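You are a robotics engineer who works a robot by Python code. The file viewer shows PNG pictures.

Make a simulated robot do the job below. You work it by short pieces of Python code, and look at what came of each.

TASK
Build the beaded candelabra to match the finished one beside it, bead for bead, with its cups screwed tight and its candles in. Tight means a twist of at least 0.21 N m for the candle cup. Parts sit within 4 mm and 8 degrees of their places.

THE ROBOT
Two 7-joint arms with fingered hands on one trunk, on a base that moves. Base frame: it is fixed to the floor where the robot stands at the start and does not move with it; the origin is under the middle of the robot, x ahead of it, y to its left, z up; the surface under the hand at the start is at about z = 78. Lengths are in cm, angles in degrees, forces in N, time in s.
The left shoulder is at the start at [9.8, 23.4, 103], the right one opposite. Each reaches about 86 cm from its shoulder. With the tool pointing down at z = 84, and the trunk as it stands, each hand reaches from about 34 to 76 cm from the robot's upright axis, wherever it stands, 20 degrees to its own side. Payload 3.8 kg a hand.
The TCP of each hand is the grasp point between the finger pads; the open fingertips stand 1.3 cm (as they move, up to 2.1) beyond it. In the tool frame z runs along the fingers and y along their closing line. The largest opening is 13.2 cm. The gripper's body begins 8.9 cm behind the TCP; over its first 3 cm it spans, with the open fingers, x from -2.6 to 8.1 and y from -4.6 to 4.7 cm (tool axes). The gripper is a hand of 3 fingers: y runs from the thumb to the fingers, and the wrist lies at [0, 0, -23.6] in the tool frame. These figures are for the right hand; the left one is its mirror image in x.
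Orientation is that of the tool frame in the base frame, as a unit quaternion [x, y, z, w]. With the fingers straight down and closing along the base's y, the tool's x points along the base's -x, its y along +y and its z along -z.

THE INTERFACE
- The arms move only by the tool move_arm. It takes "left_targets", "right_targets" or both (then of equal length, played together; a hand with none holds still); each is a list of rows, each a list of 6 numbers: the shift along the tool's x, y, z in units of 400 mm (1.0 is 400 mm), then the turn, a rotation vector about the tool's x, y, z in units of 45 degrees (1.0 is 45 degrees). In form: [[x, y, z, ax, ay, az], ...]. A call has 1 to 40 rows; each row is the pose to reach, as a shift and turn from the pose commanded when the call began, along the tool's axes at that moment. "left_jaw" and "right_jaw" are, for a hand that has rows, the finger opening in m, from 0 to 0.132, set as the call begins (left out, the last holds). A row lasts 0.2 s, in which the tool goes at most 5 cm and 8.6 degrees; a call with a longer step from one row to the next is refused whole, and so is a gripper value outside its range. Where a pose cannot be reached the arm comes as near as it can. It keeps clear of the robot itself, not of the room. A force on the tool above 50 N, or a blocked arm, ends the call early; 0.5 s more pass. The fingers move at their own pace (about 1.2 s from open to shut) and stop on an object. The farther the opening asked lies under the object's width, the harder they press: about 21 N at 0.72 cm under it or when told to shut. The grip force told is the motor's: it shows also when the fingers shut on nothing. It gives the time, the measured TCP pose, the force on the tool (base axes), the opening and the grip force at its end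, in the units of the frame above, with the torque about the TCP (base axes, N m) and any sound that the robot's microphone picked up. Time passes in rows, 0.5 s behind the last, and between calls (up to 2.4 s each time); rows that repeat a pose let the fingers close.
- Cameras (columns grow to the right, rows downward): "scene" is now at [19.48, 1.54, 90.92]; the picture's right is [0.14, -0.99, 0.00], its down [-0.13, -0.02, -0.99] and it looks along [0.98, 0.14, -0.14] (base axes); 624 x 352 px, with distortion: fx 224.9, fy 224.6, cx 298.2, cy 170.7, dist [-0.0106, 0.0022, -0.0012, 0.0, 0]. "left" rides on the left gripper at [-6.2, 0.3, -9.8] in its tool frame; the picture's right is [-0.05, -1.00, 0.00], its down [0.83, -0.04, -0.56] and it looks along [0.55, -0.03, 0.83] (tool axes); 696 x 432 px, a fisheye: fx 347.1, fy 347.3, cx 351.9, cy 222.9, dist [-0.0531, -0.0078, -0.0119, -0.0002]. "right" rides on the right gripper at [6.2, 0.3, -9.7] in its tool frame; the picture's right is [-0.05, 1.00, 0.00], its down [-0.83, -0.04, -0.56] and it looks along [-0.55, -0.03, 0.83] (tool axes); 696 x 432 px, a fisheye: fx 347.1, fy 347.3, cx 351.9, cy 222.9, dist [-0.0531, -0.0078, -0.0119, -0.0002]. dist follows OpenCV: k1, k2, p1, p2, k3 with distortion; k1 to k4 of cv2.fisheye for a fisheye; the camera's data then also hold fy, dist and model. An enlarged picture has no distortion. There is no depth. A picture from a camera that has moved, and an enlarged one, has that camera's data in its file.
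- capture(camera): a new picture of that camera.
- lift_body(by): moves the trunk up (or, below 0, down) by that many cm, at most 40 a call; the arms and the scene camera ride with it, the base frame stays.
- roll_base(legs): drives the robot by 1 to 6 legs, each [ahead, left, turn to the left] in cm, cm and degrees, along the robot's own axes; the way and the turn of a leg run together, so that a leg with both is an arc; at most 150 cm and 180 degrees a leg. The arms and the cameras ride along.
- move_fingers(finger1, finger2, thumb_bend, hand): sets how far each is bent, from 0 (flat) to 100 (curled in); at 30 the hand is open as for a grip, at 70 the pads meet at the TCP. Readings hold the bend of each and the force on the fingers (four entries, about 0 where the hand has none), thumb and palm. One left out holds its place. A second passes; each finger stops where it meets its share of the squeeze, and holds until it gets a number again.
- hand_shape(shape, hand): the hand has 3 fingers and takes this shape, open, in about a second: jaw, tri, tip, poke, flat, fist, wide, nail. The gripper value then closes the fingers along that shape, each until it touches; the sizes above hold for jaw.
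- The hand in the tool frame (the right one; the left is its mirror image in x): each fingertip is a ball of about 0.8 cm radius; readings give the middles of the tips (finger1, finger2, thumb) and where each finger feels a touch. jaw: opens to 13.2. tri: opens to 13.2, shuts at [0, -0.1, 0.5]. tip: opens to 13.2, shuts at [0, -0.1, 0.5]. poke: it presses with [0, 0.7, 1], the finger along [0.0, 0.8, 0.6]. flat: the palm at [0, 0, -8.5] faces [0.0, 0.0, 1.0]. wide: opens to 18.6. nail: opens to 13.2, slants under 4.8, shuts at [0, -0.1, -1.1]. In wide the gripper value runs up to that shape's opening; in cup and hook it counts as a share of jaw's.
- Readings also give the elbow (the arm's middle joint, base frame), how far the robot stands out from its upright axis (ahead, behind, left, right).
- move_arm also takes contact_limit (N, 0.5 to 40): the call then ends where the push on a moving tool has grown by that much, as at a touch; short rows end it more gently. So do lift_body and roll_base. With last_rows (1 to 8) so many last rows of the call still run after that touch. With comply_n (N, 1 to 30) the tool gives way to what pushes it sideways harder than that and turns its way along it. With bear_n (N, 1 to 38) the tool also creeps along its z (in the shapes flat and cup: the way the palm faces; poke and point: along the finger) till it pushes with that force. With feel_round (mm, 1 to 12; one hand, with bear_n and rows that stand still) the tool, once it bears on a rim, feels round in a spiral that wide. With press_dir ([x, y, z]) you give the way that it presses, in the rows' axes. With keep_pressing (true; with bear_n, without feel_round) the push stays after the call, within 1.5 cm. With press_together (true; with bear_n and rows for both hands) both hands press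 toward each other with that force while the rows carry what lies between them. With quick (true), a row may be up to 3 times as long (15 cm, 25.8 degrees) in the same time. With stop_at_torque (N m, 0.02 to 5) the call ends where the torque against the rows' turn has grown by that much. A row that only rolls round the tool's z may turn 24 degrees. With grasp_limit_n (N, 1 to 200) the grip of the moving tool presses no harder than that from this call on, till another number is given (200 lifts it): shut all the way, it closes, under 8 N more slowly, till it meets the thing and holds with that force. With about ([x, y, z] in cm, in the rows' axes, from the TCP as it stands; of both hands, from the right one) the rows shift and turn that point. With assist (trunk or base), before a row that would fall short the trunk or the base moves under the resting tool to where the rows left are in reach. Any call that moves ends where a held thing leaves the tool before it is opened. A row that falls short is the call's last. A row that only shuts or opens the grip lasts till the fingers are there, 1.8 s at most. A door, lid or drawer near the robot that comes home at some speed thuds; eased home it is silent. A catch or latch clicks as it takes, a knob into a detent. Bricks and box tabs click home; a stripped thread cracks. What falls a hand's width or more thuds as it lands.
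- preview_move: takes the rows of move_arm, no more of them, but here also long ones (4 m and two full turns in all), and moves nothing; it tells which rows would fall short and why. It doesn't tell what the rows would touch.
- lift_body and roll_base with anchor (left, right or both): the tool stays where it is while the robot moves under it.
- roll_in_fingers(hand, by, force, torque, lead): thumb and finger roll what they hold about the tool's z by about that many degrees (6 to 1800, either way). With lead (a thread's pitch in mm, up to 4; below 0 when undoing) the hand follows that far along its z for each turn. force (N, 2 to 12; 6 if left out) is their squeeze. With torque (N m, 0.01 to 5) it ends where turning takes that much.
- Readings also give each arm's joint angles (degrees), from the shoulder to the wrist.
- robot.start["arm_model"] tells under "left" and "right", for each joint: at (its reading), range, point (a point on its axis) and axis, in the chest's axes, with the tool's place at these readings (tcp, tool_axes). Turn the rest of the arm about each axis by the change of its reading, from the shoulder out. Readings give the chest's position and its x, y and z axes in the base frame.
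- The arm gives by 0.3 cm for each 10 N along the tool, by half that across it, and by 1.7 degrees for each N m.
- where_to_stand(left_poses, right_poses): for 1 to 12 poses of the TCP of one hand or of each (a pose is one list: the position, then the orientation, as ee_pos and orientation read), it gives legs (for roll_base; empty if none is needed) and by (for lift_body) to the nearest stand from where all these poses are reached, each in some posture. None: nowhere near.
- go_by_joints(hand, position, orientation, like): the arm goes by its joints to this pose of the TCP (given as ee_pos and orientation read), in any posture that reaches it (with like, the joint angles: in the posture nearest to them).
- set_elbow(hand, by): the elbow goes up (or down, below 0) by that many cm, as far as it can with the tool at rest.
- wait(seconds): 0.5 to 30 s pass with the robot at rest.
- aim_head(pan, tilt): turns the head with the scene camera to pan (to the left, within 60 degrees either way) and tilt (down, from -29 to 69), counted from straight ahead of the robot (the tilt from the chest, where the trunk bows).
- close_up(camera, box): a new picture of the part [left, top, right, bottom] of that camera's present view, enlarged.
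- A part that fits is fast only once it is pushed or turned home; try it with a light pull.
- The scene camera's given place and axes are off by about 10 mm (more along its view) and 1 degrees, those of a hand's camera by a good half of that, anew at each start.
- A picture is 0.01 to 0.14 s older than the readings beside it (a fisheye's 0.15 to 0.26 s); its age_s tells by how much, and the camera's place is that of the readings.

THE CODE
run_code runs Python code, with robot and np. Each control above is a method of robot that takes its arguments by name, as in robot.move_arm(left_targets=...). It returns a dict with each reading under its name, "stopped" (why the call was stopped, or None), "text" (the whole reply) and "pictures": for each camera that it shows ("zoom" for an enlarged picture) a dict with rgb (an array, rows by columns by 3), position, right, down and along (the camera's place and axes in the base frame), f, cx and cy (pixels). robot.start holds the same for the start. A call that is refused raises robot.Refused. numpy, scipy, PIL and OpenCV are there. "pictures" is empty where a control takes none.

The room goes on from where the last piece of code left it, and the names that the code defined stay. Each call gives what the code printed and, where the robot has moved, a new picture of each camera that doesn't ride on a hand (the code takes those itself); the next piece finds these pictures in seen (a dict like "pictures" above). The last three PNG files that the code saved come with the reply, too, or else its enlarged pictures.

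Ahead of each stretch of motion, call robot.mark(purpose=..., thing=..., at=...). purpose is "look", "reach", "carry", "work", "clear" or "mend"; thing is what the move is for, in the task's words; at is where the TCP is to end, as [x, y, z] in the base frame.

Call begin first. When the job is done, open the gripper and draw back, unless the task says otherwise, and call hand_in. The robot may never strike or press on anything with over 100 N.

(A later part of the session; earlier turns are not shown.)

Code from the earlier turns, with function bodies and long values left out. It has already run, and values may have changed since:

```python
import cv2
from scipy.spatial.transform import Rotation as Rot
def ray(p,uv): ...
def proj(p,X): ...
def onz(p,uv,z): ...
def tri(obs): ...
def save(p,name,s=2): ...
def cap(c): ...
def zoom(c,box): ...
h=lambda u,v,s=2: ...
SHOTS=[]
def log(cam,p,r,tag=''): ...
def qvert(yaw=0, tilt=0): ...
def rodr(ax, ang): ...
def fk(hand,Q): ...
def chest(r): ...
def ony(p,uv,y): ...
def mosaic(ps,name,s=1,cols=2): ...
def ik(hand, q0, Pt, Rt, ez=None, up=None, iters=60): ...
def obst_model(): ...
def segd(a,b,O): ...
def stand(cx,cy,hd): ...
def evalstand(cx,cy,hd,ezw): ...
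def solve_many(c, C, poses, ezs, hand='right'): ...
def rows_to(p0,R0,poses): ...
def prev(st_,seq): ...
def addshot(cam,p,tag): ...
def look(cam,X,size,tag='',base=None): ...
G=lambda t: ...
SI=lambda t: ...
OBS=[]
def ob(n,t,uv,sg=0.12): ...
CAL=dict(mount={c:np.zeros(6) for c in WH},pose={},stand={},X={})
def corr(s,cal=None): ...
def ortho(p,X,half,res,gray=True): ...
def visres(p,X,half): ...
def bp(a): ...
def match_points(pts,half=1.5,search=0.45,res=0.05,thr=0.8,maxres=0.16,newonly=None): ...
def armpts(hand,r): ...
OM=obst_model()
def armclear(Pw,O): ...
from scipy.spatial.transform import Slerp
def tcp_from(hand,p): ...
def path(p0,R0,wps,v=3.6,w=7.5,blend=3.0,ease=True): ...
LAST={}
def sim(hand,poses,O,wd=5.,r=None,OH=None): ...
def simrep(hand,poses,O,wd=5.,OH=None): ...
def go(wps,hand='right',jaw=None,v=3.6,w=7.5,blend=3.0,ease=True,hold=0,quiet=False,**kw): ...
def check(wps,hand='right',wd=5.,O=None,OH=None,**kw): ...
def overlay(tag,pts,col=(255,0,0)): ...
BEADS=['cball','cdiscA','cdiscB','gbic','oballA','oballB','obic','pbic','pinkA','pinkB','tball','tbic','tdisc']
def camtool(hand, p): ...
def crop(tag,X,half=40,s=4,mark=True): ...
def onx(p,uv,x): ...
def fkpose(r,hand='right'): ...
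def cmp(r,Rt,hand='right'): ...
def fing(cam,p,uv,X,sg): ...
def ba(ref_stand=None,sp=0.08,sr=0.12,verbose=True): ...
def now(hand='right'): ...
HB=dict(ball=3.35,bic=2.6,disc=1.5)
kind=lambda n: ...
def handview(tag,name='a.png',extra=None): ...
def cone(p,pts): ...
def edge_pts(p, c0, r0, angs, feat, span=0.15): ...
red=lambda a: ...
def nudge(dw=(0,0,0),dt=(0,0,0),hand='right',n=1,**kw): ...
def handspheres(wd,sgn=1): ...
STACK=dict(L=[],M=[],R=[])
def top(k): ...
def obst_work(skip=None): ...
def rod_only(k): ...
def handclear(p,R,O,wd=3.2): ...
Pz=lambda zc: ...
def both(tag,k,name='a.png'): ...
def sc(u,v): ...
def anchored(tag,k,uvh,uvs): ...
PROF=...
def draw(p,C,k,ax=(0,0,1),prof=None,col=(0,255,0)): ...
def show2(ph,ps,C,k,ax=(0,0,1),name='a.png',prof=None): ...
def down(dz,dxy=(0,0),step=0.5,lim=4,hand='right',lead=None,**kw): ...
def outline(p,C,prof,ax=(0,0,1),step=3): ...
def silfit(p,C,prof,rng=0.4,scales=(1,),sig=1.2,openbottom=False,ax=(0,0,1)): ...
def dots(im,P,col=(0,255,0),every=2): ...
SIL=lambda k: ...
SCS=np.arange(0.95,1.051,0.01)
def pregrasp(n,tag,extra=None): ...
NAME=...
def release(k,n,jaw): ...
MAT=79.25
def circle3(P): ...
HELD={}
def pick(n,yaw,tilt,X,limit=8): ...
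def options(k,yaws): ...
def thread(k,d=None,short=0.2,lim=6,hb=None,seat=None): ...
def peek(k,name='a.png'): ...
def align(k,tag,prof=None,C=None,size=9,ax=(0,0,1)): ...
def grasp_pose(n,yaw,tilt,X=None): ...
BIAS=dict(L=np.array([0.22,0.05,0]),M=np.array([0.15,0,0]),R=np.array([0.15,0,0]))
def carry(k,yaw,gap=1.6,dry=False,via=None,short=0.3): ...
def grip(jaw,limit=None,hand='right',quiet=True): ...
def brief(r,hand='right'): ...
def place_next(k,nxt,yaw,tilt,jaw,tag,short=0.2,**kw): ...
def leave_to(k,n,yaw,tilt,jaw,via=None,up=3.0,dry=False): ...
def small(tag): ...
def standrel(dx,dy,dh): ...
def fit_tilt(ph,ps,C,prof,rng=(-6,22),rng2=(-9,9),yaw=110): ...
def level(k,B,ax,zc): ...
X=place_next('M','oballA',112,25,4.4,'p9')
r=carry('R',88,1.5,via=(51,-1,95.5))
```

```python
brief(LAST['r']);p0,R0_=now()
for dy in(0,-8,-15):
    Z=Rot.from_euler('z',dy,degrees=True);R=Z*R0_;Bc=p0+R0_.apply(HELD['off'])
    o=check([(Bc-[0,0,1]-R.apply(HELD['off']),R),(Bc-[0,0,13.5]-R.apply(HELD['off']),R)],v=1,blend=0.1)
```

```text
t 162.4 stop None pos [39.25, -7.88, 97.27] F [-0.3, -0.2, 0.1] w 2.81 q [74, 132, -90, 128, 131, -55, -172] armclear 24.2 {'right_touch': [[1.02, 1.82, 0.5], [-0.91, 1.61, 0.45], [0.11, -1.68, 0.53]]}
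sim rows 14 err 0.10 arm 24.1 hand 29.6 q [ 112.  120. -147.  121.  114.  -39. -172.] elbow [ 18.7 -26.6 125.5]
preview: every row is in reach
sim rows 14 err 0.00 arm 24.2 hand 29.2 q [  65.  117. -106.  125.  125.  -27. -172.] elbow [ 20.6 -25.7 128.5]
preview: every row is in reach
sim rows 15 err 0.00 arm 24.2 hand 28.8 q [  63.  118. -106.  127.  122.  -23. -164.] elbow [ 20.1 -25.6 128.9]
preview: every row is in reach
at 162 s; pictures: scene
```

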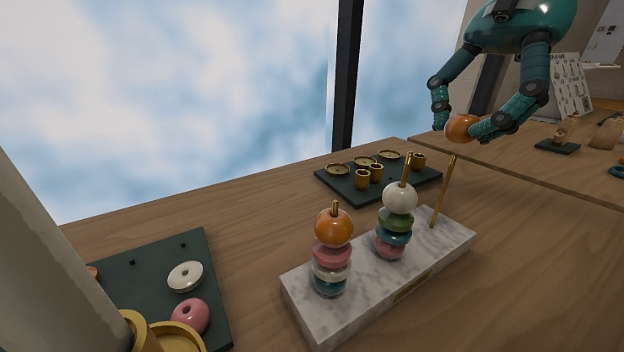

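```python
T=CAL['X']['tipR'];p0,R0_=now();d=HELD['d']*[1,0.8,1];HELD['off']=R0_.inv().apply(T+d-p0);R=Rot.from_euler('z',-16,degrees=True)*R0_
r=go([(T+[0,0,2.95]-R.apply(HELD['off']),R)],v=1,w=6,blend=2)
d=align('R','h9b')
```

```text
t 163.4 stop None pos [38.88, -7.57, 96.8] F [0.3, -0.6, -0.7] w 2.81 q [70, 137, -90, 134, 129, -46, -159] armclear 24.2 {'right_touch': [[1.05, 1.78, 0.5], [-0.89, 1.61, 0.38], [0.13, -1.67, 0.48]]}
offset [-0.1  -0.05  2.9 ] expected [-0.02  0.13  2.85] res [[0.0, -0.0], [-0.0, -0.0]]  [anchor q 0.83 d [6. 3.] bead q 0.73 s 1.02] [anchor q 0.71 d [-6.  2.] bead q 0.66 s 0.99]
at 163 s; pictures: scene, a.png
```

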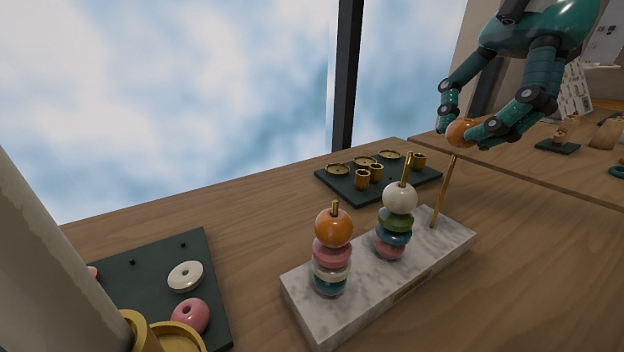

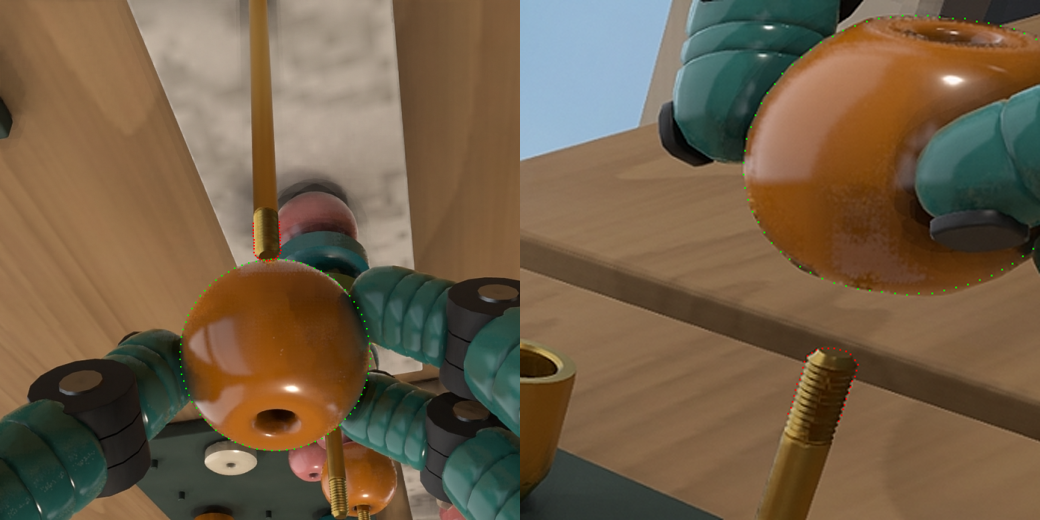

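```python
X=place_next('R','obic',70,12,4.8,'p10',via=(52,-1,95.5))
```

```text
t 169.5 stop None pos [38.93, -7.63, 83.85] F [0.4, 1.6, 0.1] w 2.81 q [62, 119, -105, 128, 121, -22, -162] armclear 24.3 {'right_touch': [[0.98, 1.79, 0.59], [-0.9, 1.55, 0.4], [0.16, -1.63, 0.47]]}
   went [  0.03   0.16 -12.15] ff [5.0, 3.4, 0.1, 0.1, 8.0, 0.1]
   left to go 0.13
sim rows 24 err 0.00 arm 13.1 hand 1.5 q [ 84.  35. -78.  83.  80. -68. -83.] elbow [ 47.7   3.8 113.1]
preview: every row is in reach
t 175.8 stop None pos [59.01, 36.12, 84.12] F [0.6, 0.1, 0.9] w 4.69 q [84, 35, -80, 82, 82, -66, -83] armclear 13.2 
obic seen [58.77 36.14 80.51] diff [-0.04 -0.1  -0.01] scale 1.00 q 0.87
at 176 s; pictures: scene, a.png
```

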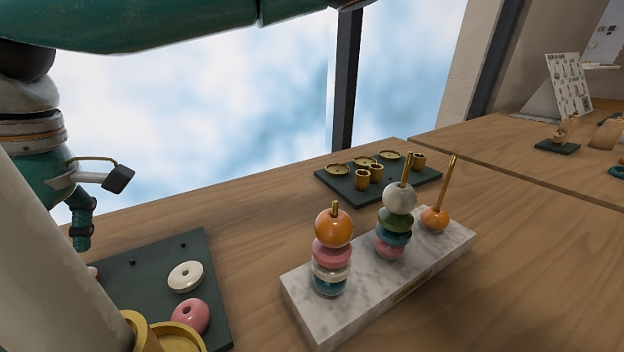

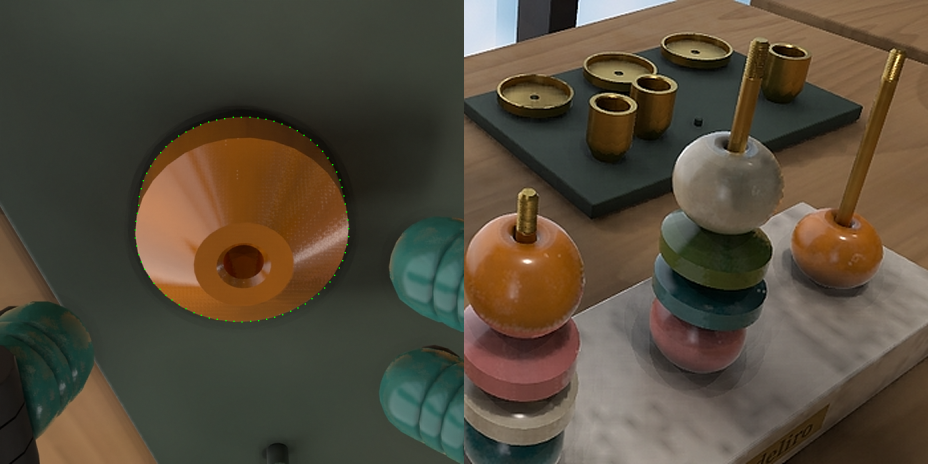

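```python
r=pick('obic',70,12,X)
r=carry('M',106,2.3)
T=CAL['X']['tipM']
if r: d=align('M','h10',size=10)
```

```text
at [0.14 0.12 0.  ] [[1.61, 3.26, 1.48], None, None] [2.1, 0.1, 0.0, 0.0, 0.0, 0.1]
grip w 3.26 ff [4.7, 3.9, 0.1, 0.0, 6.4, 0.0] touch [[1.28, 2.27, 0.89], [-0.81, 1.91, 0.49], [0.13, -1.62, 0.42]] off [0.08 0.05 0.61]
sim rows 20 err 0.00 arm 12.9 hand 5.4 q [  70.  112.  -74.  141.  103.  -60. -142.] elbow [ 24.1 -24.9 128.4]
preview: every row is in reach
offset [-0.22  0.05  3.6 ] expected [ 0.17 -0.13  3.27] res [[2.1, -0.6], [-1.6, -0.4]]  [anchor q 0.73 d [ -2. -15.] bead q 0.72 s 1.00] [anchor q 0.67 d [-4.  5.] bead q 0.70 s 1.02]
at 182 s; pictures: scene, a.png
```

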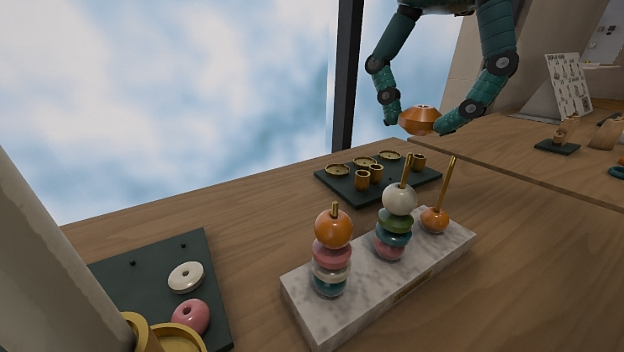

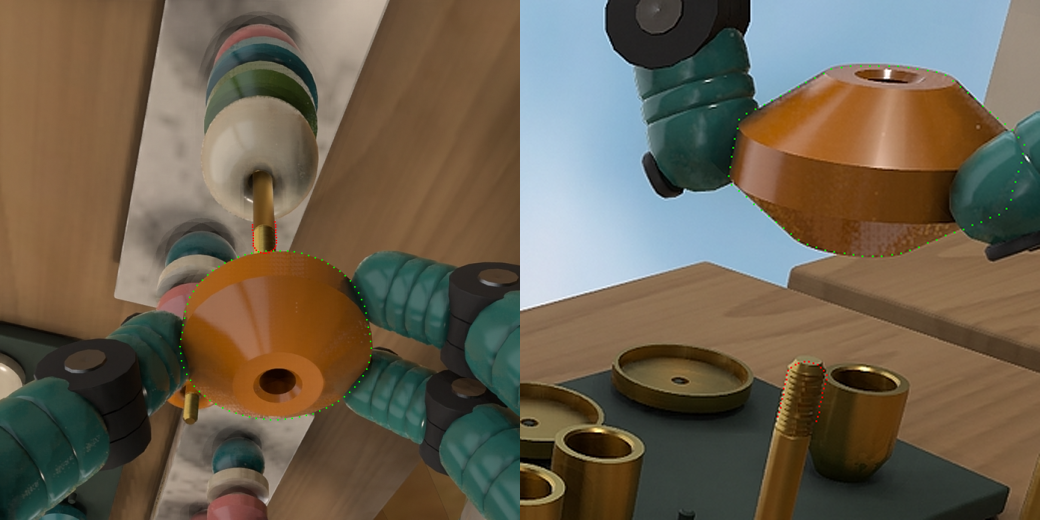

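```python
REF={k:(SHOTS[SI('s3rod'+k)]['p'],[o[2] for o in OBS if o[0]=='tip'+k and o[1]==SI('s3rod'+k)][0]) for k in 'LMR'}
def tip_scene(k,p):
    q,uv=REF[k];s=p['f']/q['f'];T=CAL['X']['tip'+k];ppc=p['f']/((T-p['position'])@p['along']);a,b=int(0.5*ppc),int(0.75*ppc)
    M=np.array([[s,0,a-s*uv[0]],[0,s,a*0.6-s*uv[1]]]);src=cv2.GaussianBlur(q['rgb'],(0,0),max(0.45/s,0.3));Tm=cv2.warpAffine(src,M,(2*a+1,int(a*0.6)+b),flags=cv2.INTER_LINEAR)
    u=proj(p,T)[0];m=int(0.45*ppc);x0,y0=max(int(u[0])-a-m,0),max(int(u[1]-a*0.6)-m,0);W=p['rgb'][y0:y0+Tm.shape[0]+2*m,x0:x0+Tm.shape[1]+2*m]
    W=cv2.resize(W,None,fx=3,fy=3,interpolation=cv2.INTER_CUBIC);T3=cv2.resize(Tm,None,fx=3,fy=3,interpolation=cv2.INTER_CUBIC)
    Mx=cv2.matchTemplate(W,T3,cv2.TM_CCOEFF_NORMED);y,x=np.unravel_index(Mx.argmax(),Mx.shape);return np.array([x0+x/3+a,y0+y/3+a*0.6]),Mx.max()
def align(k,tag,prof=None,C=None,size=9,ax=(0,0,1)):
    T=CAL['X']['tip'+k];p0,R0_=now();C=p0+R0_.apply(HELD['off']) if C is None else C;prof=prof or SIL(kind(HELD['n']))
    b=addshot('right',cap('right'),tag);look('right',(C+T)/2-[0,0,0.8],size,tag+'z',b);ph=corr(SHOTS[-1])
    s=addshot('scene',cap('scene'),tag+'s');look('scene',(C+T)/2+[0,0,.4],size,tag+'sz',s);ps=corr(SHOTS[-1]);ims=[];ob_=[];info=''
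    for p in(ph,ps):
        A=T;ub,s_,qb,Pb=silfit(p,C,prof,0.5,SCS,ax=ax)
        if p is ps:
            ut,qt=tip_scene(k,p);Pt=outline(p,T,PROF['tip'])[0]+ut-proj(p,T)[0]
        else:
            ppc=p['f']/((T-p['position'])@p['along']);qt=0
            if -cv2.pointPolygonTest(Pb.astype(np.float32),tuple(map(float,proj(p,T)[0])),True)>0.33*ppc: ut,_,qt,Pt=silfit(p,T,PROF['tip'],0.3,sig=0.9,openbottom=True)
            if qt<0.6:
                st_=[n for n in STACK[k] if n in BEADS];info+=' (no tip)';qt=0
                if st_:
                    n=st_[-1];A=np.array([T[0],T[1],top(k)-HB[kind(n)]/2]);ut,_,qt,Pt=silfit(p,A,SIL(kind(n)),0.35)
                if qt<0.35: A=T;ut=proj(p,T)[0];info+=' (no anchor)';Pt=Pb[:0]
        ims.append(dots(dots(p['rgb'].copy(),Pt,(255,0,0),4),Pb));info+=f' [anchor q {qt:.2f} d {(ut-proj(p,A)[0]).round()} bead q {qb:.2f} s {s_:.2f}]'
        d=ray(p,ut)[0];v=A-p['position'];p['position']=p['position']+(v-(v@d)*d);ob_.append((p,ub))
    B,e=tri(ob_);print('offset',B-T,'expected',C-T,'res',np.round(e,1).tolist(),info)
    cx_=int(np.clip((ub[0]+ut[0])/2-175,0,274))
    mosaic([cv2.resize(ims[0],(480,480),interpolation=cv2.INTER_AREA),cv2.resize(ims[1][:,cx_:cx_+350],(480,480),interpolation=cv2.INTER_CUBIC)],'a.png');HELD['d']=B-T;HELD['views']=(ph,ps);return B-T
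d=align('M','h10')
```

```text
offset [-0.16 -0.25  3.41] expected [ 0.17 -0.13  3.27] res [[-1.0, 0.3], [0.8, 0.2]]  (no tip) [anchor q 0.62 d [-4.  5.] bead q 0.71 s 1.00] [anchor q 0.92 d [-5.  0.] bead q 0.70 s 1.02]
at 182 s; pictures: a.png
```

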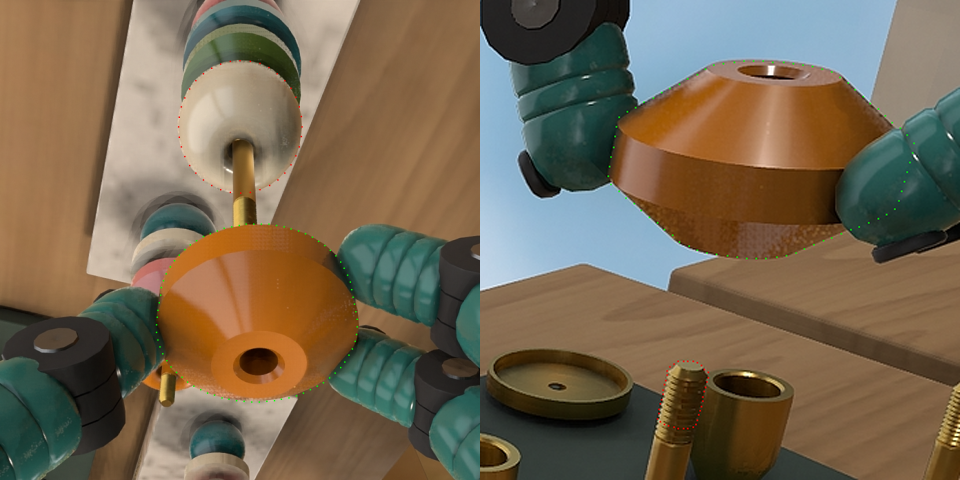

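```python
HELD['d']=np.array([-0.16,-0.21,3.41])
X=place_next('M','tbic',85,12,4.8,'p11')
```

```text
t 185.4 stop None pos [40.03, 1.86, 93.95] F [-1.8, 1.4, 0.5] w 3.14 q [67, 111, -72, 140, 103, -60, -142] armclear 24.3 {'right_touch': [[1.0, 2.13, 0.49], [-0.93, 2.0, 0.51], [0.12, -1.6, 0.37]]}
   went [ 0.05 -0.1  -4.22] ff [4.1, 5.1, 0.0, 0.0, 7.7, 0.1]
   left to go 0.17
sim rows 19 err 0.00 arm 6.4 hand 1.8 q [ 84.  29. -79.  96.  76. -70. -79.] elbow [ 47.4   6.7 112.2]
preview: every row is in reach
t 191.0 stop None pos [47.84, 41.19, 84.33] F [0.6, 0.4, 0.4] w 4.73 q [84, 30, -80, 96, 76, -70, -79] armclear 6.2 
tbic seen [47.78 41.28 80.54] diff [-0.11  0.1   0.01] scale 1.00 q 0.81
at 191 s; pictures: scene, a.png
```

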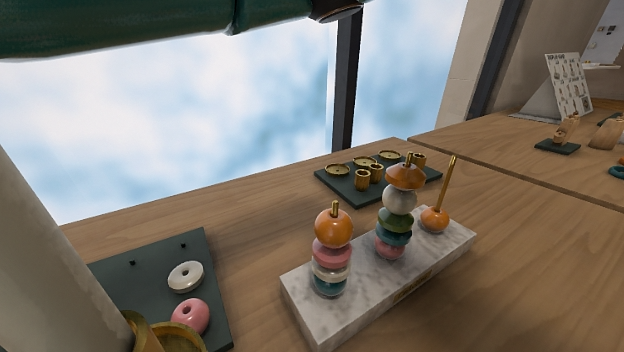

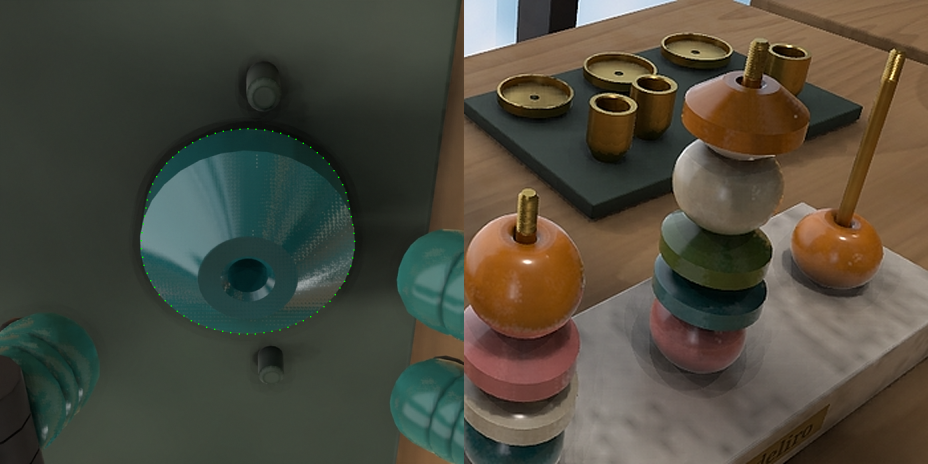

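```python
BIAS['R']=np.array([0.0,0.1,0])
r=pick('tbic',85,12,X)
r=carry('R',85,2.0,via=(51,0,95.5))
if r: brief(r);d=align('R','h11')
```

```text
at [ 0.11 -0.05  0.01] [[1.56, 3.18, 1.35], None, None] [0.5, 0.0, 0.0, 0.0, 0.0, 0.1]
grip w 2.98 ff [4.9, 3.2, 0.0, 0.2, 7.8, 0.0] touch [[1.2, 2.1, 0.54], [-0.8, 1.66, 0.48], [0.04, -1.73, 0.39]] off [0.03 0.13 0.66]
sim rows 25 err 0.00 arm 6.2 hand 3.4 q [  59.  120.  -88.  134.   98.  -40. -142.] elbow [ 20.2 -25.  130. ]
preview: every row is in reach
t 198.3 stop None pos [39.11, -7.56, 97.2] F [-0.3, 0.5, -1.0] w 2.98 q [68, 130, -78, 136, 115, -57, -148] armclear 24.4 {'right_touch': [[1.1, 1.96, 0.52], [-0.72, 1.69, 0.53], [0.03, -1.63, 0.35]]}
offset [ 0.07 -0.04  3.48] expected [0.06 0.27 3.3 ] res [[6.1, -3.3], [-5.0, -2.2]]  (no tip) [anchor q 0.67 d [12. -1.] bead q 0.68 s 1.02] [anchor q 0.52 d [-7.  0.] bead q 0.58 s 1.01]
at 198 s; pictures: scene, a.png
```

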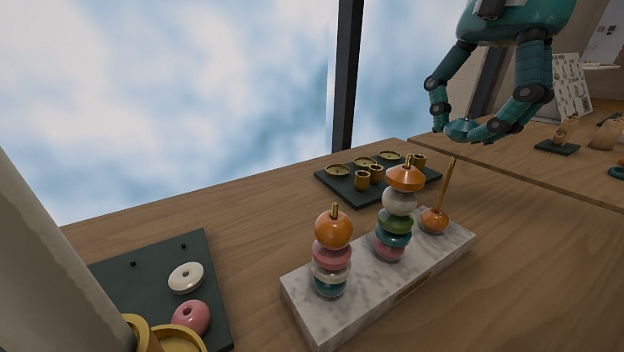

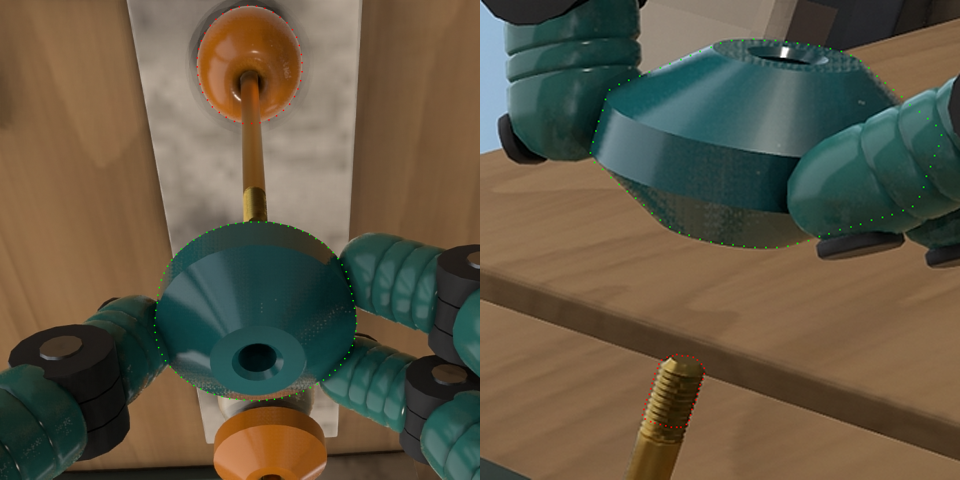

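```python
HELD['d']=np.array([0.03,0.04,3.45])
X=place_next('R','cdiscB',30,0,4.9,'p12',via=(51,-1,96))
```

```text
t 203.1 stop None pos [38.88, -7.44, 86.63] F [-0.2, 2.4, 0.4] w 2.96 q [57, 118, -87, 133, 97, -40, -141] armclear 24.6 {'right_touch': [[1.19, 2.07, 0.5], [-0.79, 1.68, 0.51], [0.21, -1.69, 0.42]]}
   went [ -0.09   0.07 -10.54] ff [4.6, 3.7, 0.0, 0.0, 8.3, 0.1]
   left to go 0.09
sim rows 20 err 0.00 arm 12.1 hand 2.1 q [ 77.  47. -75. 102.  78. -81. -37.] elbow [ 46.1  -3.8 112.6]
preview: every row is in reach
t 208.7 stop None pos [52.65, 25.18, 83.89] F [0.5, 0.5, -0.2] w 4.74 q [77, 47, -75, 102, 78, -81, -37] armclear 12.1 
cdiscB seen [52.65 24.9  79.98] diff [ 0.08 -0.05  0.  ] scale 1.00 q 0.80
at 209 s; pictures: scene, a.png
```

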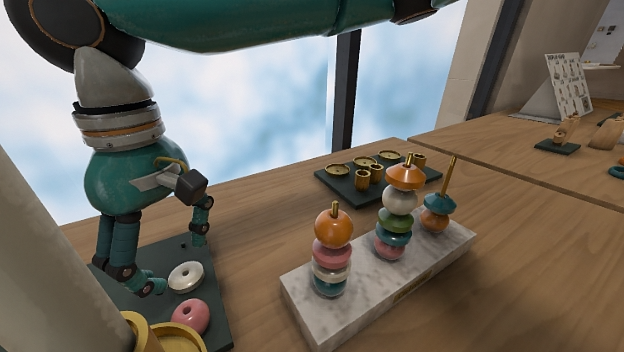

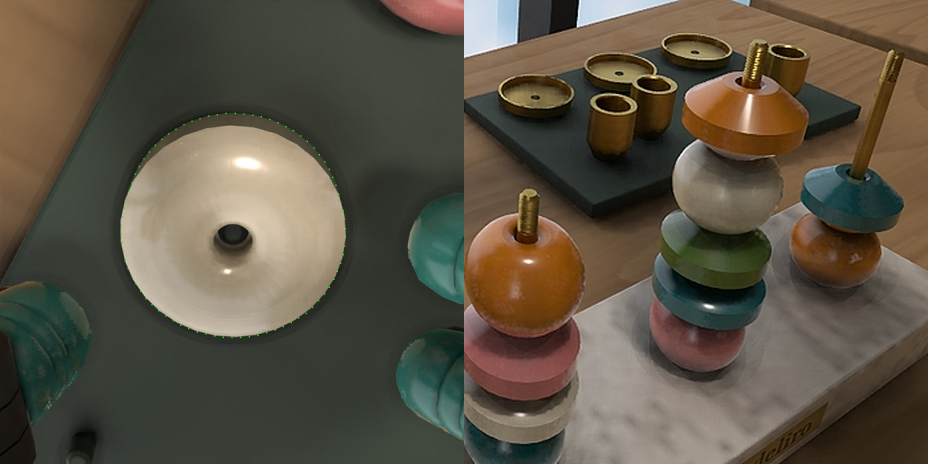

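```python
r=pick('cdiscB',30,0,X)
r=carry('R',90,2.0,via=(51,0,95.5))
T=CAL['X']['tipR']
if r: brief(r);d=align('R','h12');ph,ps=HELD['views'];B,ax=fit_tilt(ph,ps,T+d,PROF['disc'],(-4,8),(-4.5,4.5),yaw=90);print(B-T)
```

```text
at [-0.06 -0.07 -0.02] [None, [-1.22, 3.19, 1.48], None] [0.0, 2.3, 0.0, 0.1, 0.1, 0.0]
grip w 3.21 ff [1.0, 2.3, 0.0, 0.0, 4.7, 0.1] touch [[0.88, 2.11, 0.54], [-1.13, 2.23, 1.06], [0.03, -2.67, 1.1]] off [-0.08  0.2   0.96]
sim rows 20 err 0.00 arm 12.2 hand 3.5 q [  59.  117.  -78.  139.   86.  -56. -128.] elbow [ 21.5 -25.1 129.6]
preview: every row is in reach
t 214.7 stop None pos [38.87, -7.51, 96.85] F [0.3, -0.4, -0.9] w 3.3 q [68, 125, -72, 141, 101, -66, -135] armclear 24.3 {'right_touch': [[1.01, 2.0, 0.43], [-0.94, 1.89, 0.52], [0.14, -1.85, 0.37]]}
offset [-0.03 -0.07  2.82] expected [-0.09  0.08  2.7 ] res [[4.3, -1.7], [-3.5, -1.1]]  (no tip) [anchor q 0.65 d [ 1. -3.] bead q 0.58 s 1.03] [anchor q 0.59 d [-6.  1.] bead q 0.55 s 1.05]
tilt fwd 1 left 1.0 q 0.57 0.57 res [[1.3, -0.5], [-1.1, -0.3]]
[ 0.01 -0.05  2.82]
at 215 s; pictures: scene, a.png
```

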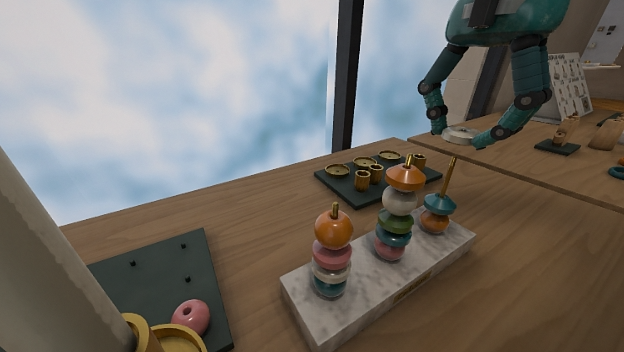

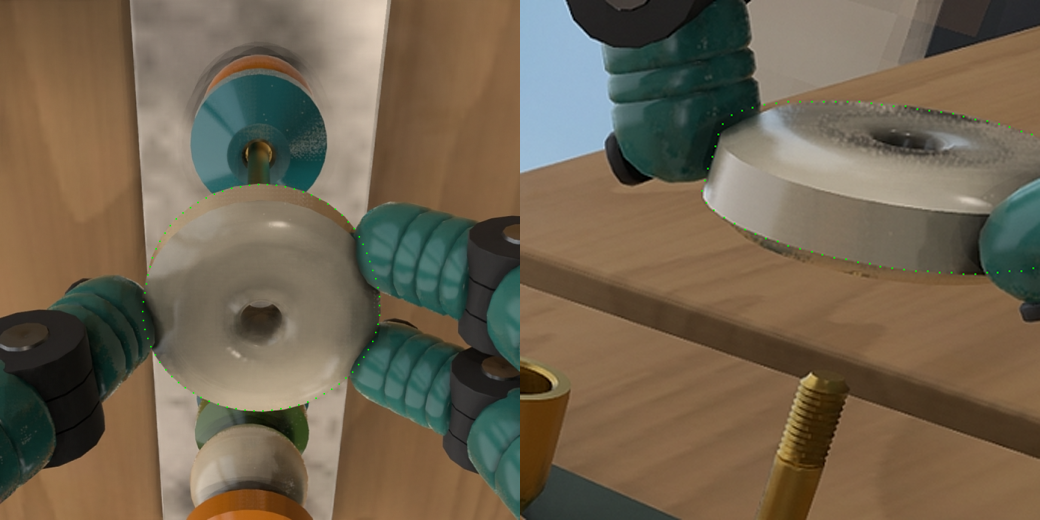

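```python
HELD['d']=np.array([0.0,-0.03,2.8])
X=place_next('R','pinkB',100,15,4.4,'p13',via=(51,0,96))
```

```text
t 218.2 stop None pos [38.85, -7.54, 88.72] F [0.5, 0.3, -0.2] w 3.3 q [59, 116, -79, 140, 85, -56, -127] armclear 24.4 {'right_touch': [[0.95, 2.04, 0.53], [-1.0, 1.94, 0.56], [0.08, -1.9, 0.38]]}
   went [-0.04  0.12 -8.16] ff [4.1, 3.8, 0.1, 0.1, 8.1, 0.0]
   left to go -0.18
sim rows 19 err 0.00 arm 8.8 hand 1.9 q [  72.   57.  -75.  119.   78.  -66. -102.] elbow [ 44.   -9.8 112.9]
preview: every row is in reach
t 223.7 stop None pos [46.06, 25.7, 84.4] F [-0.7, 1.0, -0.2] w 4.24 q [72, 57, -75, 119, 77, -66, -101] armclear 8.6 
pinkB seen [45.98 25.78 80.84] diff [-0.03  0.26 -0.04] scale 1.01 q 0.83
at 224 s; pictures: scene, a.png
```

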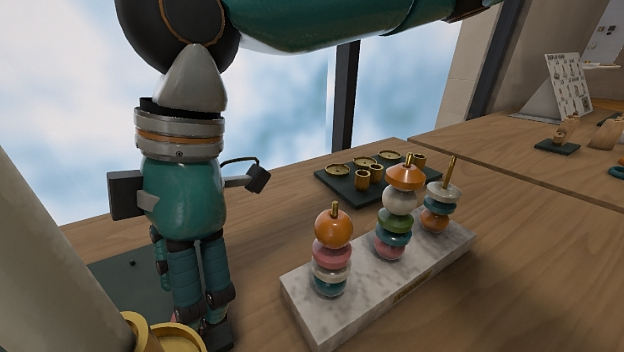

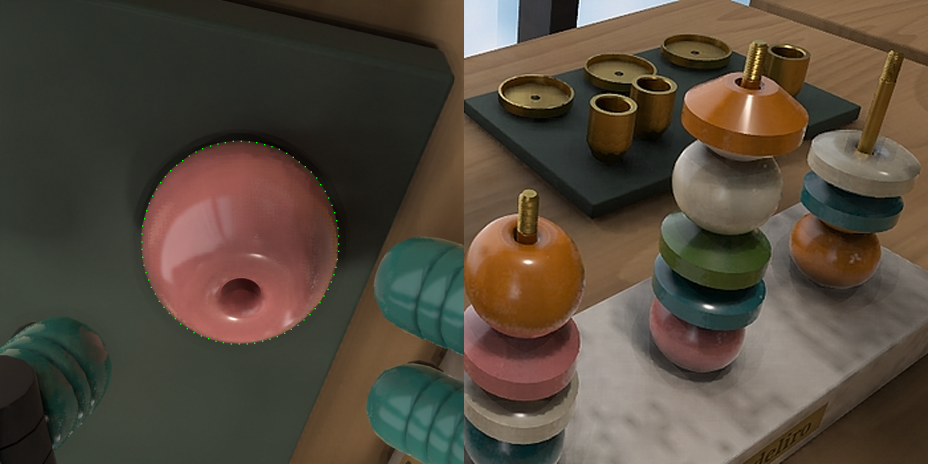

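```python
r=pick('pinkB',100,15,X)
r=carry('R',85,1.9,via=(51,1,96.5))
if r: d=align('R','h13')
```

```text
at [ 0.03 -0.06  0.14] None [0.0, 0.0, 0.0, 0.0, 0.0, 0.1]
grip w 2.98 ff [2.9, 2.3, 0.0, 0.1, 5.5, 0.0] touch [[0.86, 1.91, 0.48], [-0.73, 1.64, 0.5], [0.24, -1.76, 0.44]] off [-0.04  0.08  0.71]
sim rows 20 err 0.00 arm 8.9 hand 2.4 q [  57.  126.  -81.  134.  112.  -42. -153.] elbow [ 17.4 -24.4 132.7]
preview: every row is in reach
offset [-0.29 -0.16  3.78] expected [-0.2   0.09  3.82] res [[4.4, -2.4], [-3.6, -1.6]]  (no tip) [anchor q 0.51 d [ 6. -5.] bead q 0.70 s 1.04] [anchor q 0.55 d [-6.  1.] bead q 0.63 s 0.99]
at 230 s; pictures: scene, a.png
```

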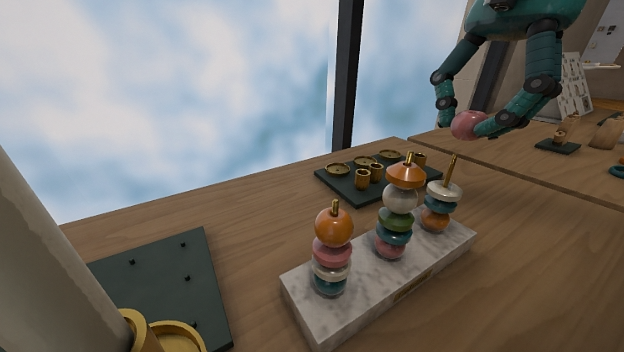

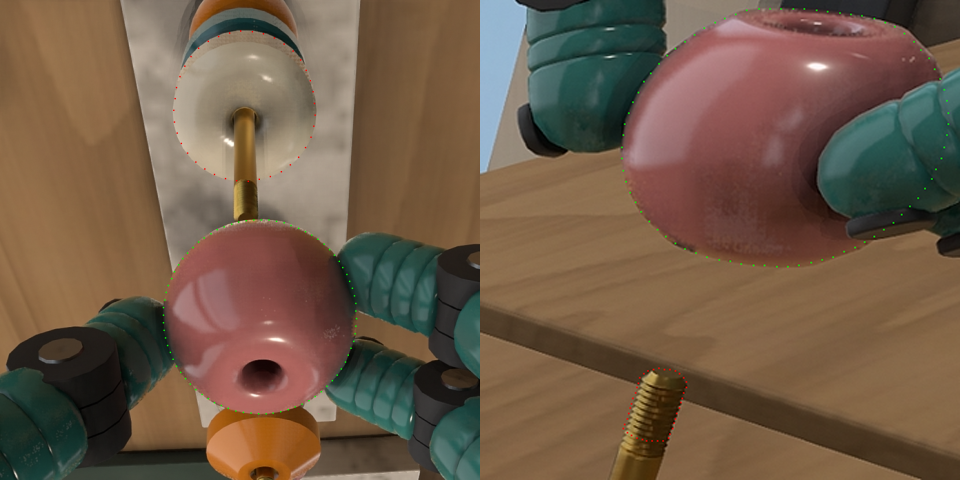

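```python
HELD['d']=np.array([-0.3,-0.1,3.78]);r=thread('R')
cS=lambda t:corr(SHOTS[SI(t)])
print('pan1',tri([(cS('zr2'),h(1013,887)),(cS('s2rodM'),(38,174)),(cS('R1'),h(620,472))]))
print('pan2',tri([(cS('zr2'),h(415,860)),(cS('s2rodM'),(173,138)),(cS('R1'),h(519,466))]))
print('cup1',tri([(cS('zr2'),h(961,603)),(cS('s2rodM'),(154,180))]))
print('cup2',tri([(cS('zr2'),h(594,638)),(cS('s2rodM'),(221,151))]))
print('cup3',tri([(cS('R1'),h(397,392)),(cS('s2rodM'),(438,101))]))
print('pan3',onz(cS('R1'),h(424,460),79.6))
zc=look('scene',(58,-17,81),19,'cupsS')
mosaic([G('r1cups'),cv2.resize(G('z2')['rgb'][190:350,210:450],(1044,696),interpolation=cv2.INTER_CUBIC)[:,300:996]],'a.png')
```

```text
t 233.1 stop None pos [39.07, -7.41, 91.02] F [0.2, 1.5, -0.1] w 2.93 q [58, 126, -82, 135, 111, -43, -151] armclear 24.3 {'right_touch': [[0.87, 1.93, 0.56], [-0.82, 1.85, 0.47], [0.29, -1.59, 0.4]]}
   went [ 0.07  0.3  -4.88] ff [3.3, 2.7, 0.0, 0.0, 5.6, 0.0]
   left to go -0.10
pan1 (array([ 62.73, -10.86,  79.95]), [array([-1.2, -0.3]), array([1.4, 0.8]), array([0.5, 0.4])])
pan2 (array([ 61.77, -19.31,  79.89]), [array([-0.4, -0.1]), array([1.4, 0.8]), array([0.3, 0.5])])
cup1 (array([54.41, -9.76, 83.35]), [array([0.4, 1.3]), array([0.5, 0.5])])
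cup2 (array([ 54.75, -14.28,  83.28]), [array([0.2, 0.7]), array([0.3, 0.3])])
cup3 (array([ 52.19, -26.5 ,  83.38]), [array([0.1, 0.1]), array([0.5, 0.2])])
pan3 [[ 60.86 -28.1   79.6 ]]
at 233 s; pictures: scene, a.png
```

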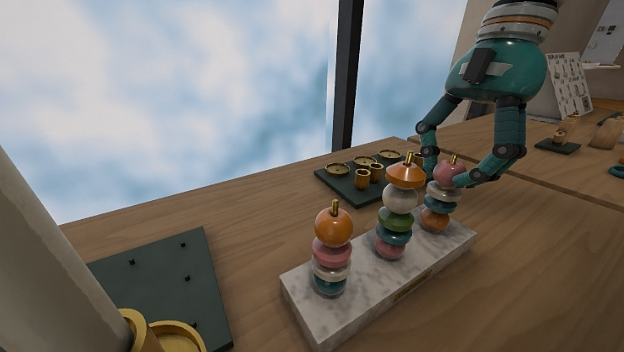

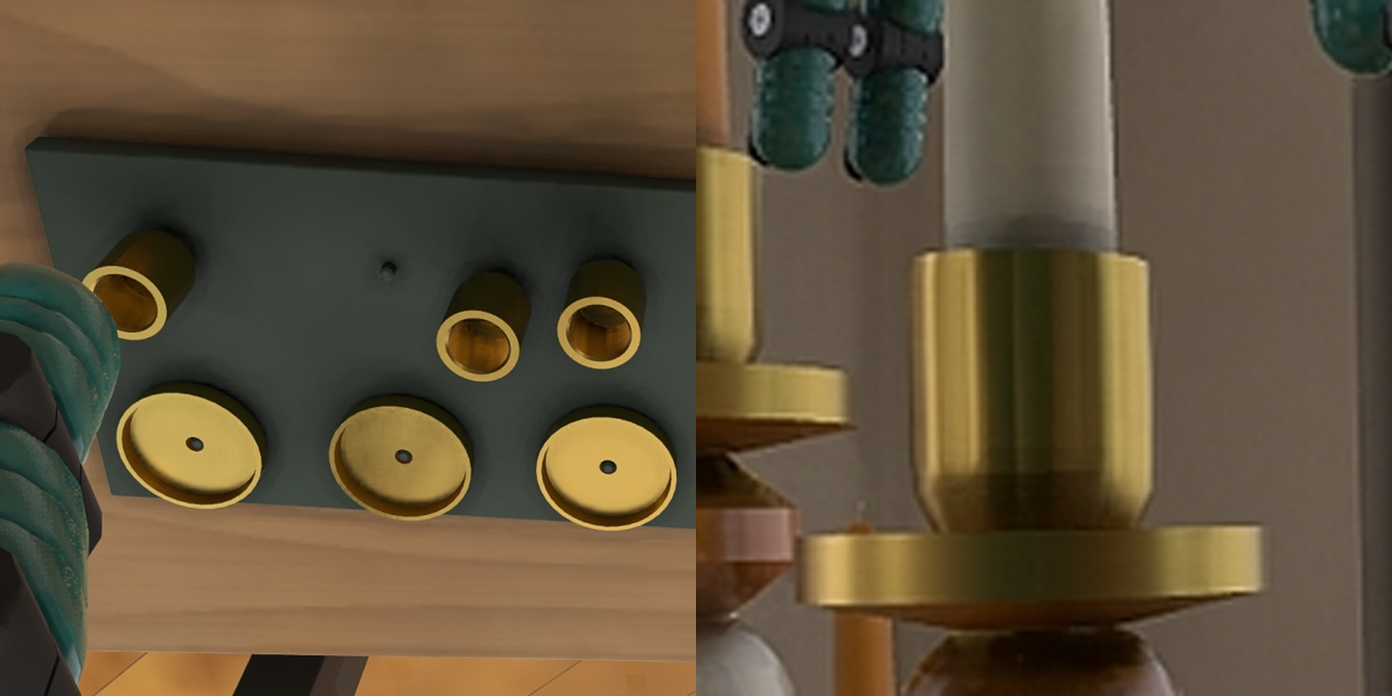

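```python
release('R','pinkB',6.3)
CAL['X'].update(pan1=np.array([62.7,-10.85,79.9]),pan2=np.array([61.8,-19.3,79.9]),pan3=np.array([60.8,-27.9,79.9]),cup1=np.array([54.4,-9.76,83.35]),cup2=np.array([54.75,-14.28,83.35]),cup3=np.array([52.2,-26.5,83.35]))
OBS[:]=[o for o in OBS if not o[0].startswith('cup')]
kind=lambda n:'pan' if n.startswith('pan') else('cup' if n.startswith('cup') else('ball' if('ball' in n or n.startswith('pink')) else('bic' if 'bic' in n else 'disc')))
HB.update(pan=1.2,cup=4.1);PROF['pan']=[(0.85,-.6),(2.84,-.22),(2.84,.6)];PROF['cup']=[(1.0,-2.05),(1.45,-1.15),(1.45,2.05)]
for i in'123': NAME['pan'+i]='drip pan';NAME['cup'+i]='candle cup'
def grasp_pose(n,yaw,tilt,X=None):
    R=qvert(yaw,tilt);k=kind(n);X=CAL['X'][n] if X is None else X
    zc=MAT+dict(pan=1.13,cup=3.1)[k]
    return np.array([X[0],X[1],zc])-R.apply([0.05,0.05,0.52]),R
LOOSE=['cup1','cup2','cup3']
def obst_work(skip=None):
    O=[]
    for k in 'LMR':
        if k==skip: continue
        x,y,zt=CAL['X']['tip'+k];O+=[(x,y,z,0.3) for z in np.arange(zt-0.2,zt-2,-0.5)]+[(x,y,z,2.05) for z in np.arange(top(k)-1.7,82,-1)]
        if any(n.startswith('pan') for n in STACK[k]): O+=[(x+2.3*np.cos(t),y+2.3*np.sin(t),top(k)+.75,0.6) for t in np.arange(0,6.28,.3)]
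        if any(n.startswith('cup') for n in STACK[k]): O+=[(x,y,top(k)+z,1.6) for z in(2,3,3.6)]
        if any(n.startswith('can') for n in STACK[k]): O+=[(x,y,top(k)+z,1.05) for z in np.arange(5,17.5,1)]
    for n in LOOSE: O+=[(*CAL['X'][n][:2],z,1.6) for z in(80.5,81.5,82.3)]
    return np.array(O)
def to_pick(k,n,yaw,jaw,up=3.0,via=None):
    p0,R0_=now();P,R=grasp_pose(n,yaw,0);mid=Slerp([0,1],Rot.from_quat([R0_.as_quat(),R.as_quat()]))(0.6)
    via=via or (max(P[0]-9,48.5),0.5*(p0[1]+P[1]),max(p0[2]+3.5,96))
    w=[(p0+[0,0,max(4,CAL['X']['tip'+k][2]+3.4-p0[2])],R0_,2.5),(via,mid),(P+[0,0,up+5],R),(P+[0,0,up],R,2.2)]
    o=check(w,OH=np.r_[OM,obst_work(k),rod_only(k)],wd=jaw)
    if min(x[1] for x in o)<2.3 or min(x[2] for x in o)<0.6 or max(x[0] for x in o)>1.0: print('NOT RUN');return None
    robot.mark(purpose='reach',thing=NAME[n],at=[float(x) for x in P]);return go(w,jaw=jaw)
def pregrasp(n,tag,extra=None):
    k=kind(n);C=np.array([CAL['X'][n][0],CAL['X'][n][1],MAT+HB[k]/2]);b=addshot('right',cap('right'),tag);z=look('right',C,9 if k=='pan' else 7.5,tag+'z',b);p=corr(SHOTS[-1])
    uv,s,q_,P=silfit(p,C,SIL(k),0.5,SCS);X=onz(p,uv,C[2])[0]
    p0,R0_=now();a,Ra=tcp_from('right',b);Xt=Ra.inv().apply(X-a);X2=p0+R0_.apply(Xt)
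    print(n,'seen',X2,'diff',X2-C,'scale %.2f q %.2f'%(s,q_));im=dots(p['rgb'].copy(),P)
    mosaic([cv2.resize(im,(464,464),interpolation=cv2.INTER_AREA)]+(extra or []),'a.png',cols=1+len(extra or []));return X2
r=to_pick('R','pan1',0,6.3)
if r: X=pregrasp('pan1','p14',small('p14'))
```

```text
sim rows 18 err 0.00 arm 24.3 hand 1.6 q [ 61.  81. -67.  82.  93. -71. -64.] elbow [ 36.1 -20.4 117.1]
preview: every row is in reach
t 238.5 stop None pos [62.76, -10.86, 83.93] F [0.0, 0.5, 0.3] w 6.26 q [61, 81, -68, 82, 93, -71, -64] armclear 24.3 
pan1 seen [ 62.5  -10.83  79.93] diff [-0.2   0.02  0.08] scale 1.00 q 0.84
at 238 s; pictures: scene, a.png
```

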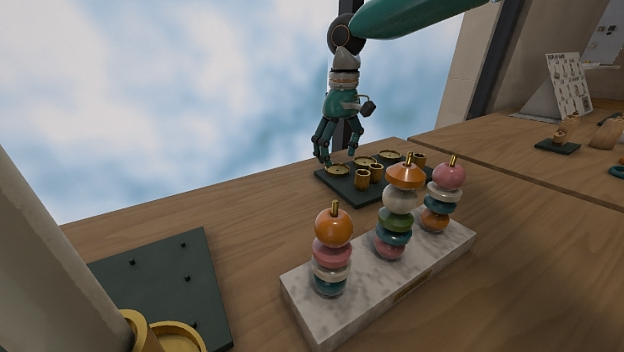

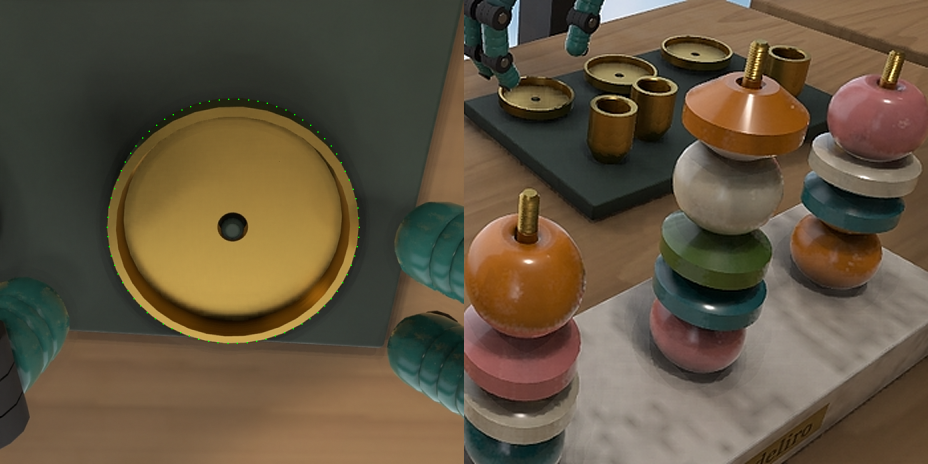

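```python
def carry2(k,yaw,gap,via):
    n=HELD['n'];T=CAL['X']['tip'+k]+BIAS[k];hb=HB[kind(n)]/2;R=qvert(yaw,0);Pz=lambda z:np.array([T[0],T[1],z])-R.apply(HELD['off']);p0,R0_=now()
    mid=Slerp([0,1],Rot.from_quat([R0_.as_quat(),R.as_quat()]))(0.6);zh=T[2]+hb+gap
    w=[(p0+[0,0,2],R0_,1.2),(p0+[0,0,7],R0_,2.5),(via,mid),(Pz(zh+1.2),R),(Pz(zh),R,1.5)]
    o=check(w+[(Pz(T[2]+hb-1.3),R)],OH=np.r_[OM,obst_work(k)],wd=5.4 if kind(n)=='pan' else 2.4)
    if min(x[1] for x in o)<2.0 or min(x[2] for x in o)<0.8 or max(x[0] for x in o)>0.5: print('NOT RUN');return None
    robot.mark(purpose='carry',thing=NAME[n]+' onto the '+dict(L='left',M='middle',R='right')[k]+' rod',at=[float(x) for x in Pz(T[2]+hb-1)]);return go(w)
r=pick('pan1',0,0,X)
r=carry2('L',95,2.0,(50.5,7,96.5))
if r: d=align('L','h14',size=10)
```

```text
at [0.15 0.07 0.11] None [0.0, 0.0, 0.0, 0.1, 0.0, 0.0]
grip w 4.99 ff [3.5, 3.2, 0.0, 0.0, 6.8, 0.0] touch [[1.0, 2.71, 0.55], [-0.89, 2.83, 0.41], [0.11, -2.67, 0.46]] off [0.14 0.05 1.16]
sim rows 21 err 0.00 arm 13.1 hand 5.0 q [ 72.  79. -62. 142.  88. -85. -93.] elbow [ 38.5 -18.2 119.9]
preview: every row is in reach
t 245.4 stop None pos [40.45, 11.52, 96.96] F [0.6, 0.2, -0.6] w 4.94 q [76, 80, -60, 142, 95, -87, -94] armclear 14.7 {'right_touch': [[0.99, 2.63, 0.56], [-0.9, 2.79, 0.47], [0.06, -2.69, 0.44]]}
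offset [0.07 0.32 2.65] expected [0.15 0.02 2.59] res [[-2.1, 1.6], [1.5, 0.6]]  (no tip) [anchor q 0.38 d [-1.  4.] bead q 0.70 s 1.01] [anchor q 0.86 d [-3. -0.] bead q 0.66 s 1.00]
at 245 s; pictures: scene, a.png
```

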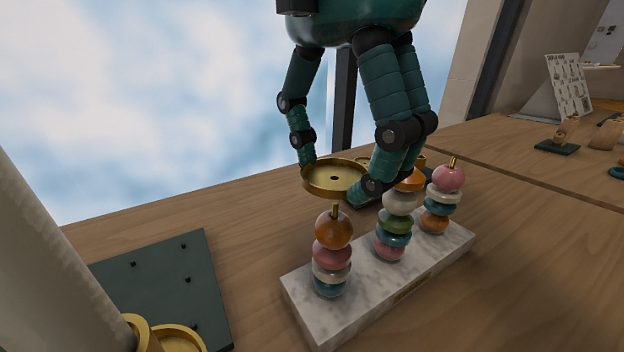

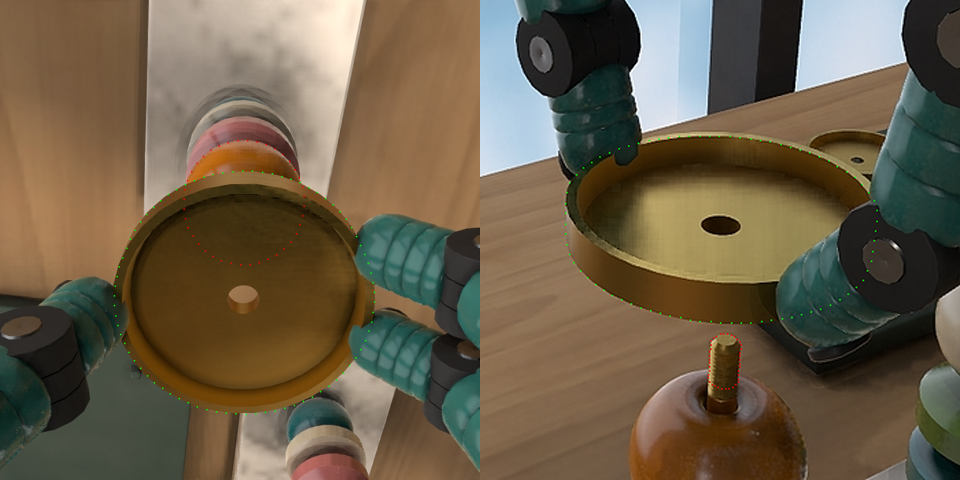

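```python
T=CAL['X']['tipL'];ph,ps=HELD['views']
def mh(u,v,s=480): return ((u+.5)*696/s-.5,(v+.5)*696/s-.5)
p0,R0_=now();d=np.array([0.08,0.22,2.63]);HELD['off']=R0_.inv().apply(T+d-p0)
r=go([(T+[0,0,1.0]-R0_.apply(HELD['off']),R0_)],v=1,blend=1.5)
def holeview(tag,k):
    p0,R0_=now();C=p0+R0_.apply(HELD['off']);b=addshot('right',cap('right'),tag);z=look('right',C-[0,0,.2],3.2,tag+'z',b);p=corr(SHOTS[-1])
    zs=look('scene',C-[0,0,.5],7.5,tag+'sz');ps=corr(SHOTS[-1])
    mosaic([cv2.resize(p['rgb'],(480,480),interpolation=cv2.INTER_AREA),cv2.resize(ps['rgb'][:,137:487],(480,480),interpolation=cv2.INTER_CUBIC)],'a.png');return p,ps,C
ph,ps,C=holeview('h14b','L');print(C-T,proj(ph,[C,C-[0,0,.6],T])*480/696)
```

```text
t 246.3 stop None pos [40.42, 11.41, 95.2] F [0.5, 0.5, -1.3] w 4.94 q [73, 80, -61, 142, 92, -86, -94] armclear 13.9 {'right_touch': [[1.03, 2.66, 0.61], [-0.95, 2.86, 0.49], [0.11, -2.67, 0.4]]}
[0.09 0.1  0.92] [[249.34 193.66]
 [248.51 157.67]
 [260.26 129.19]]
at 246 s; pictures: scene, a.png
```

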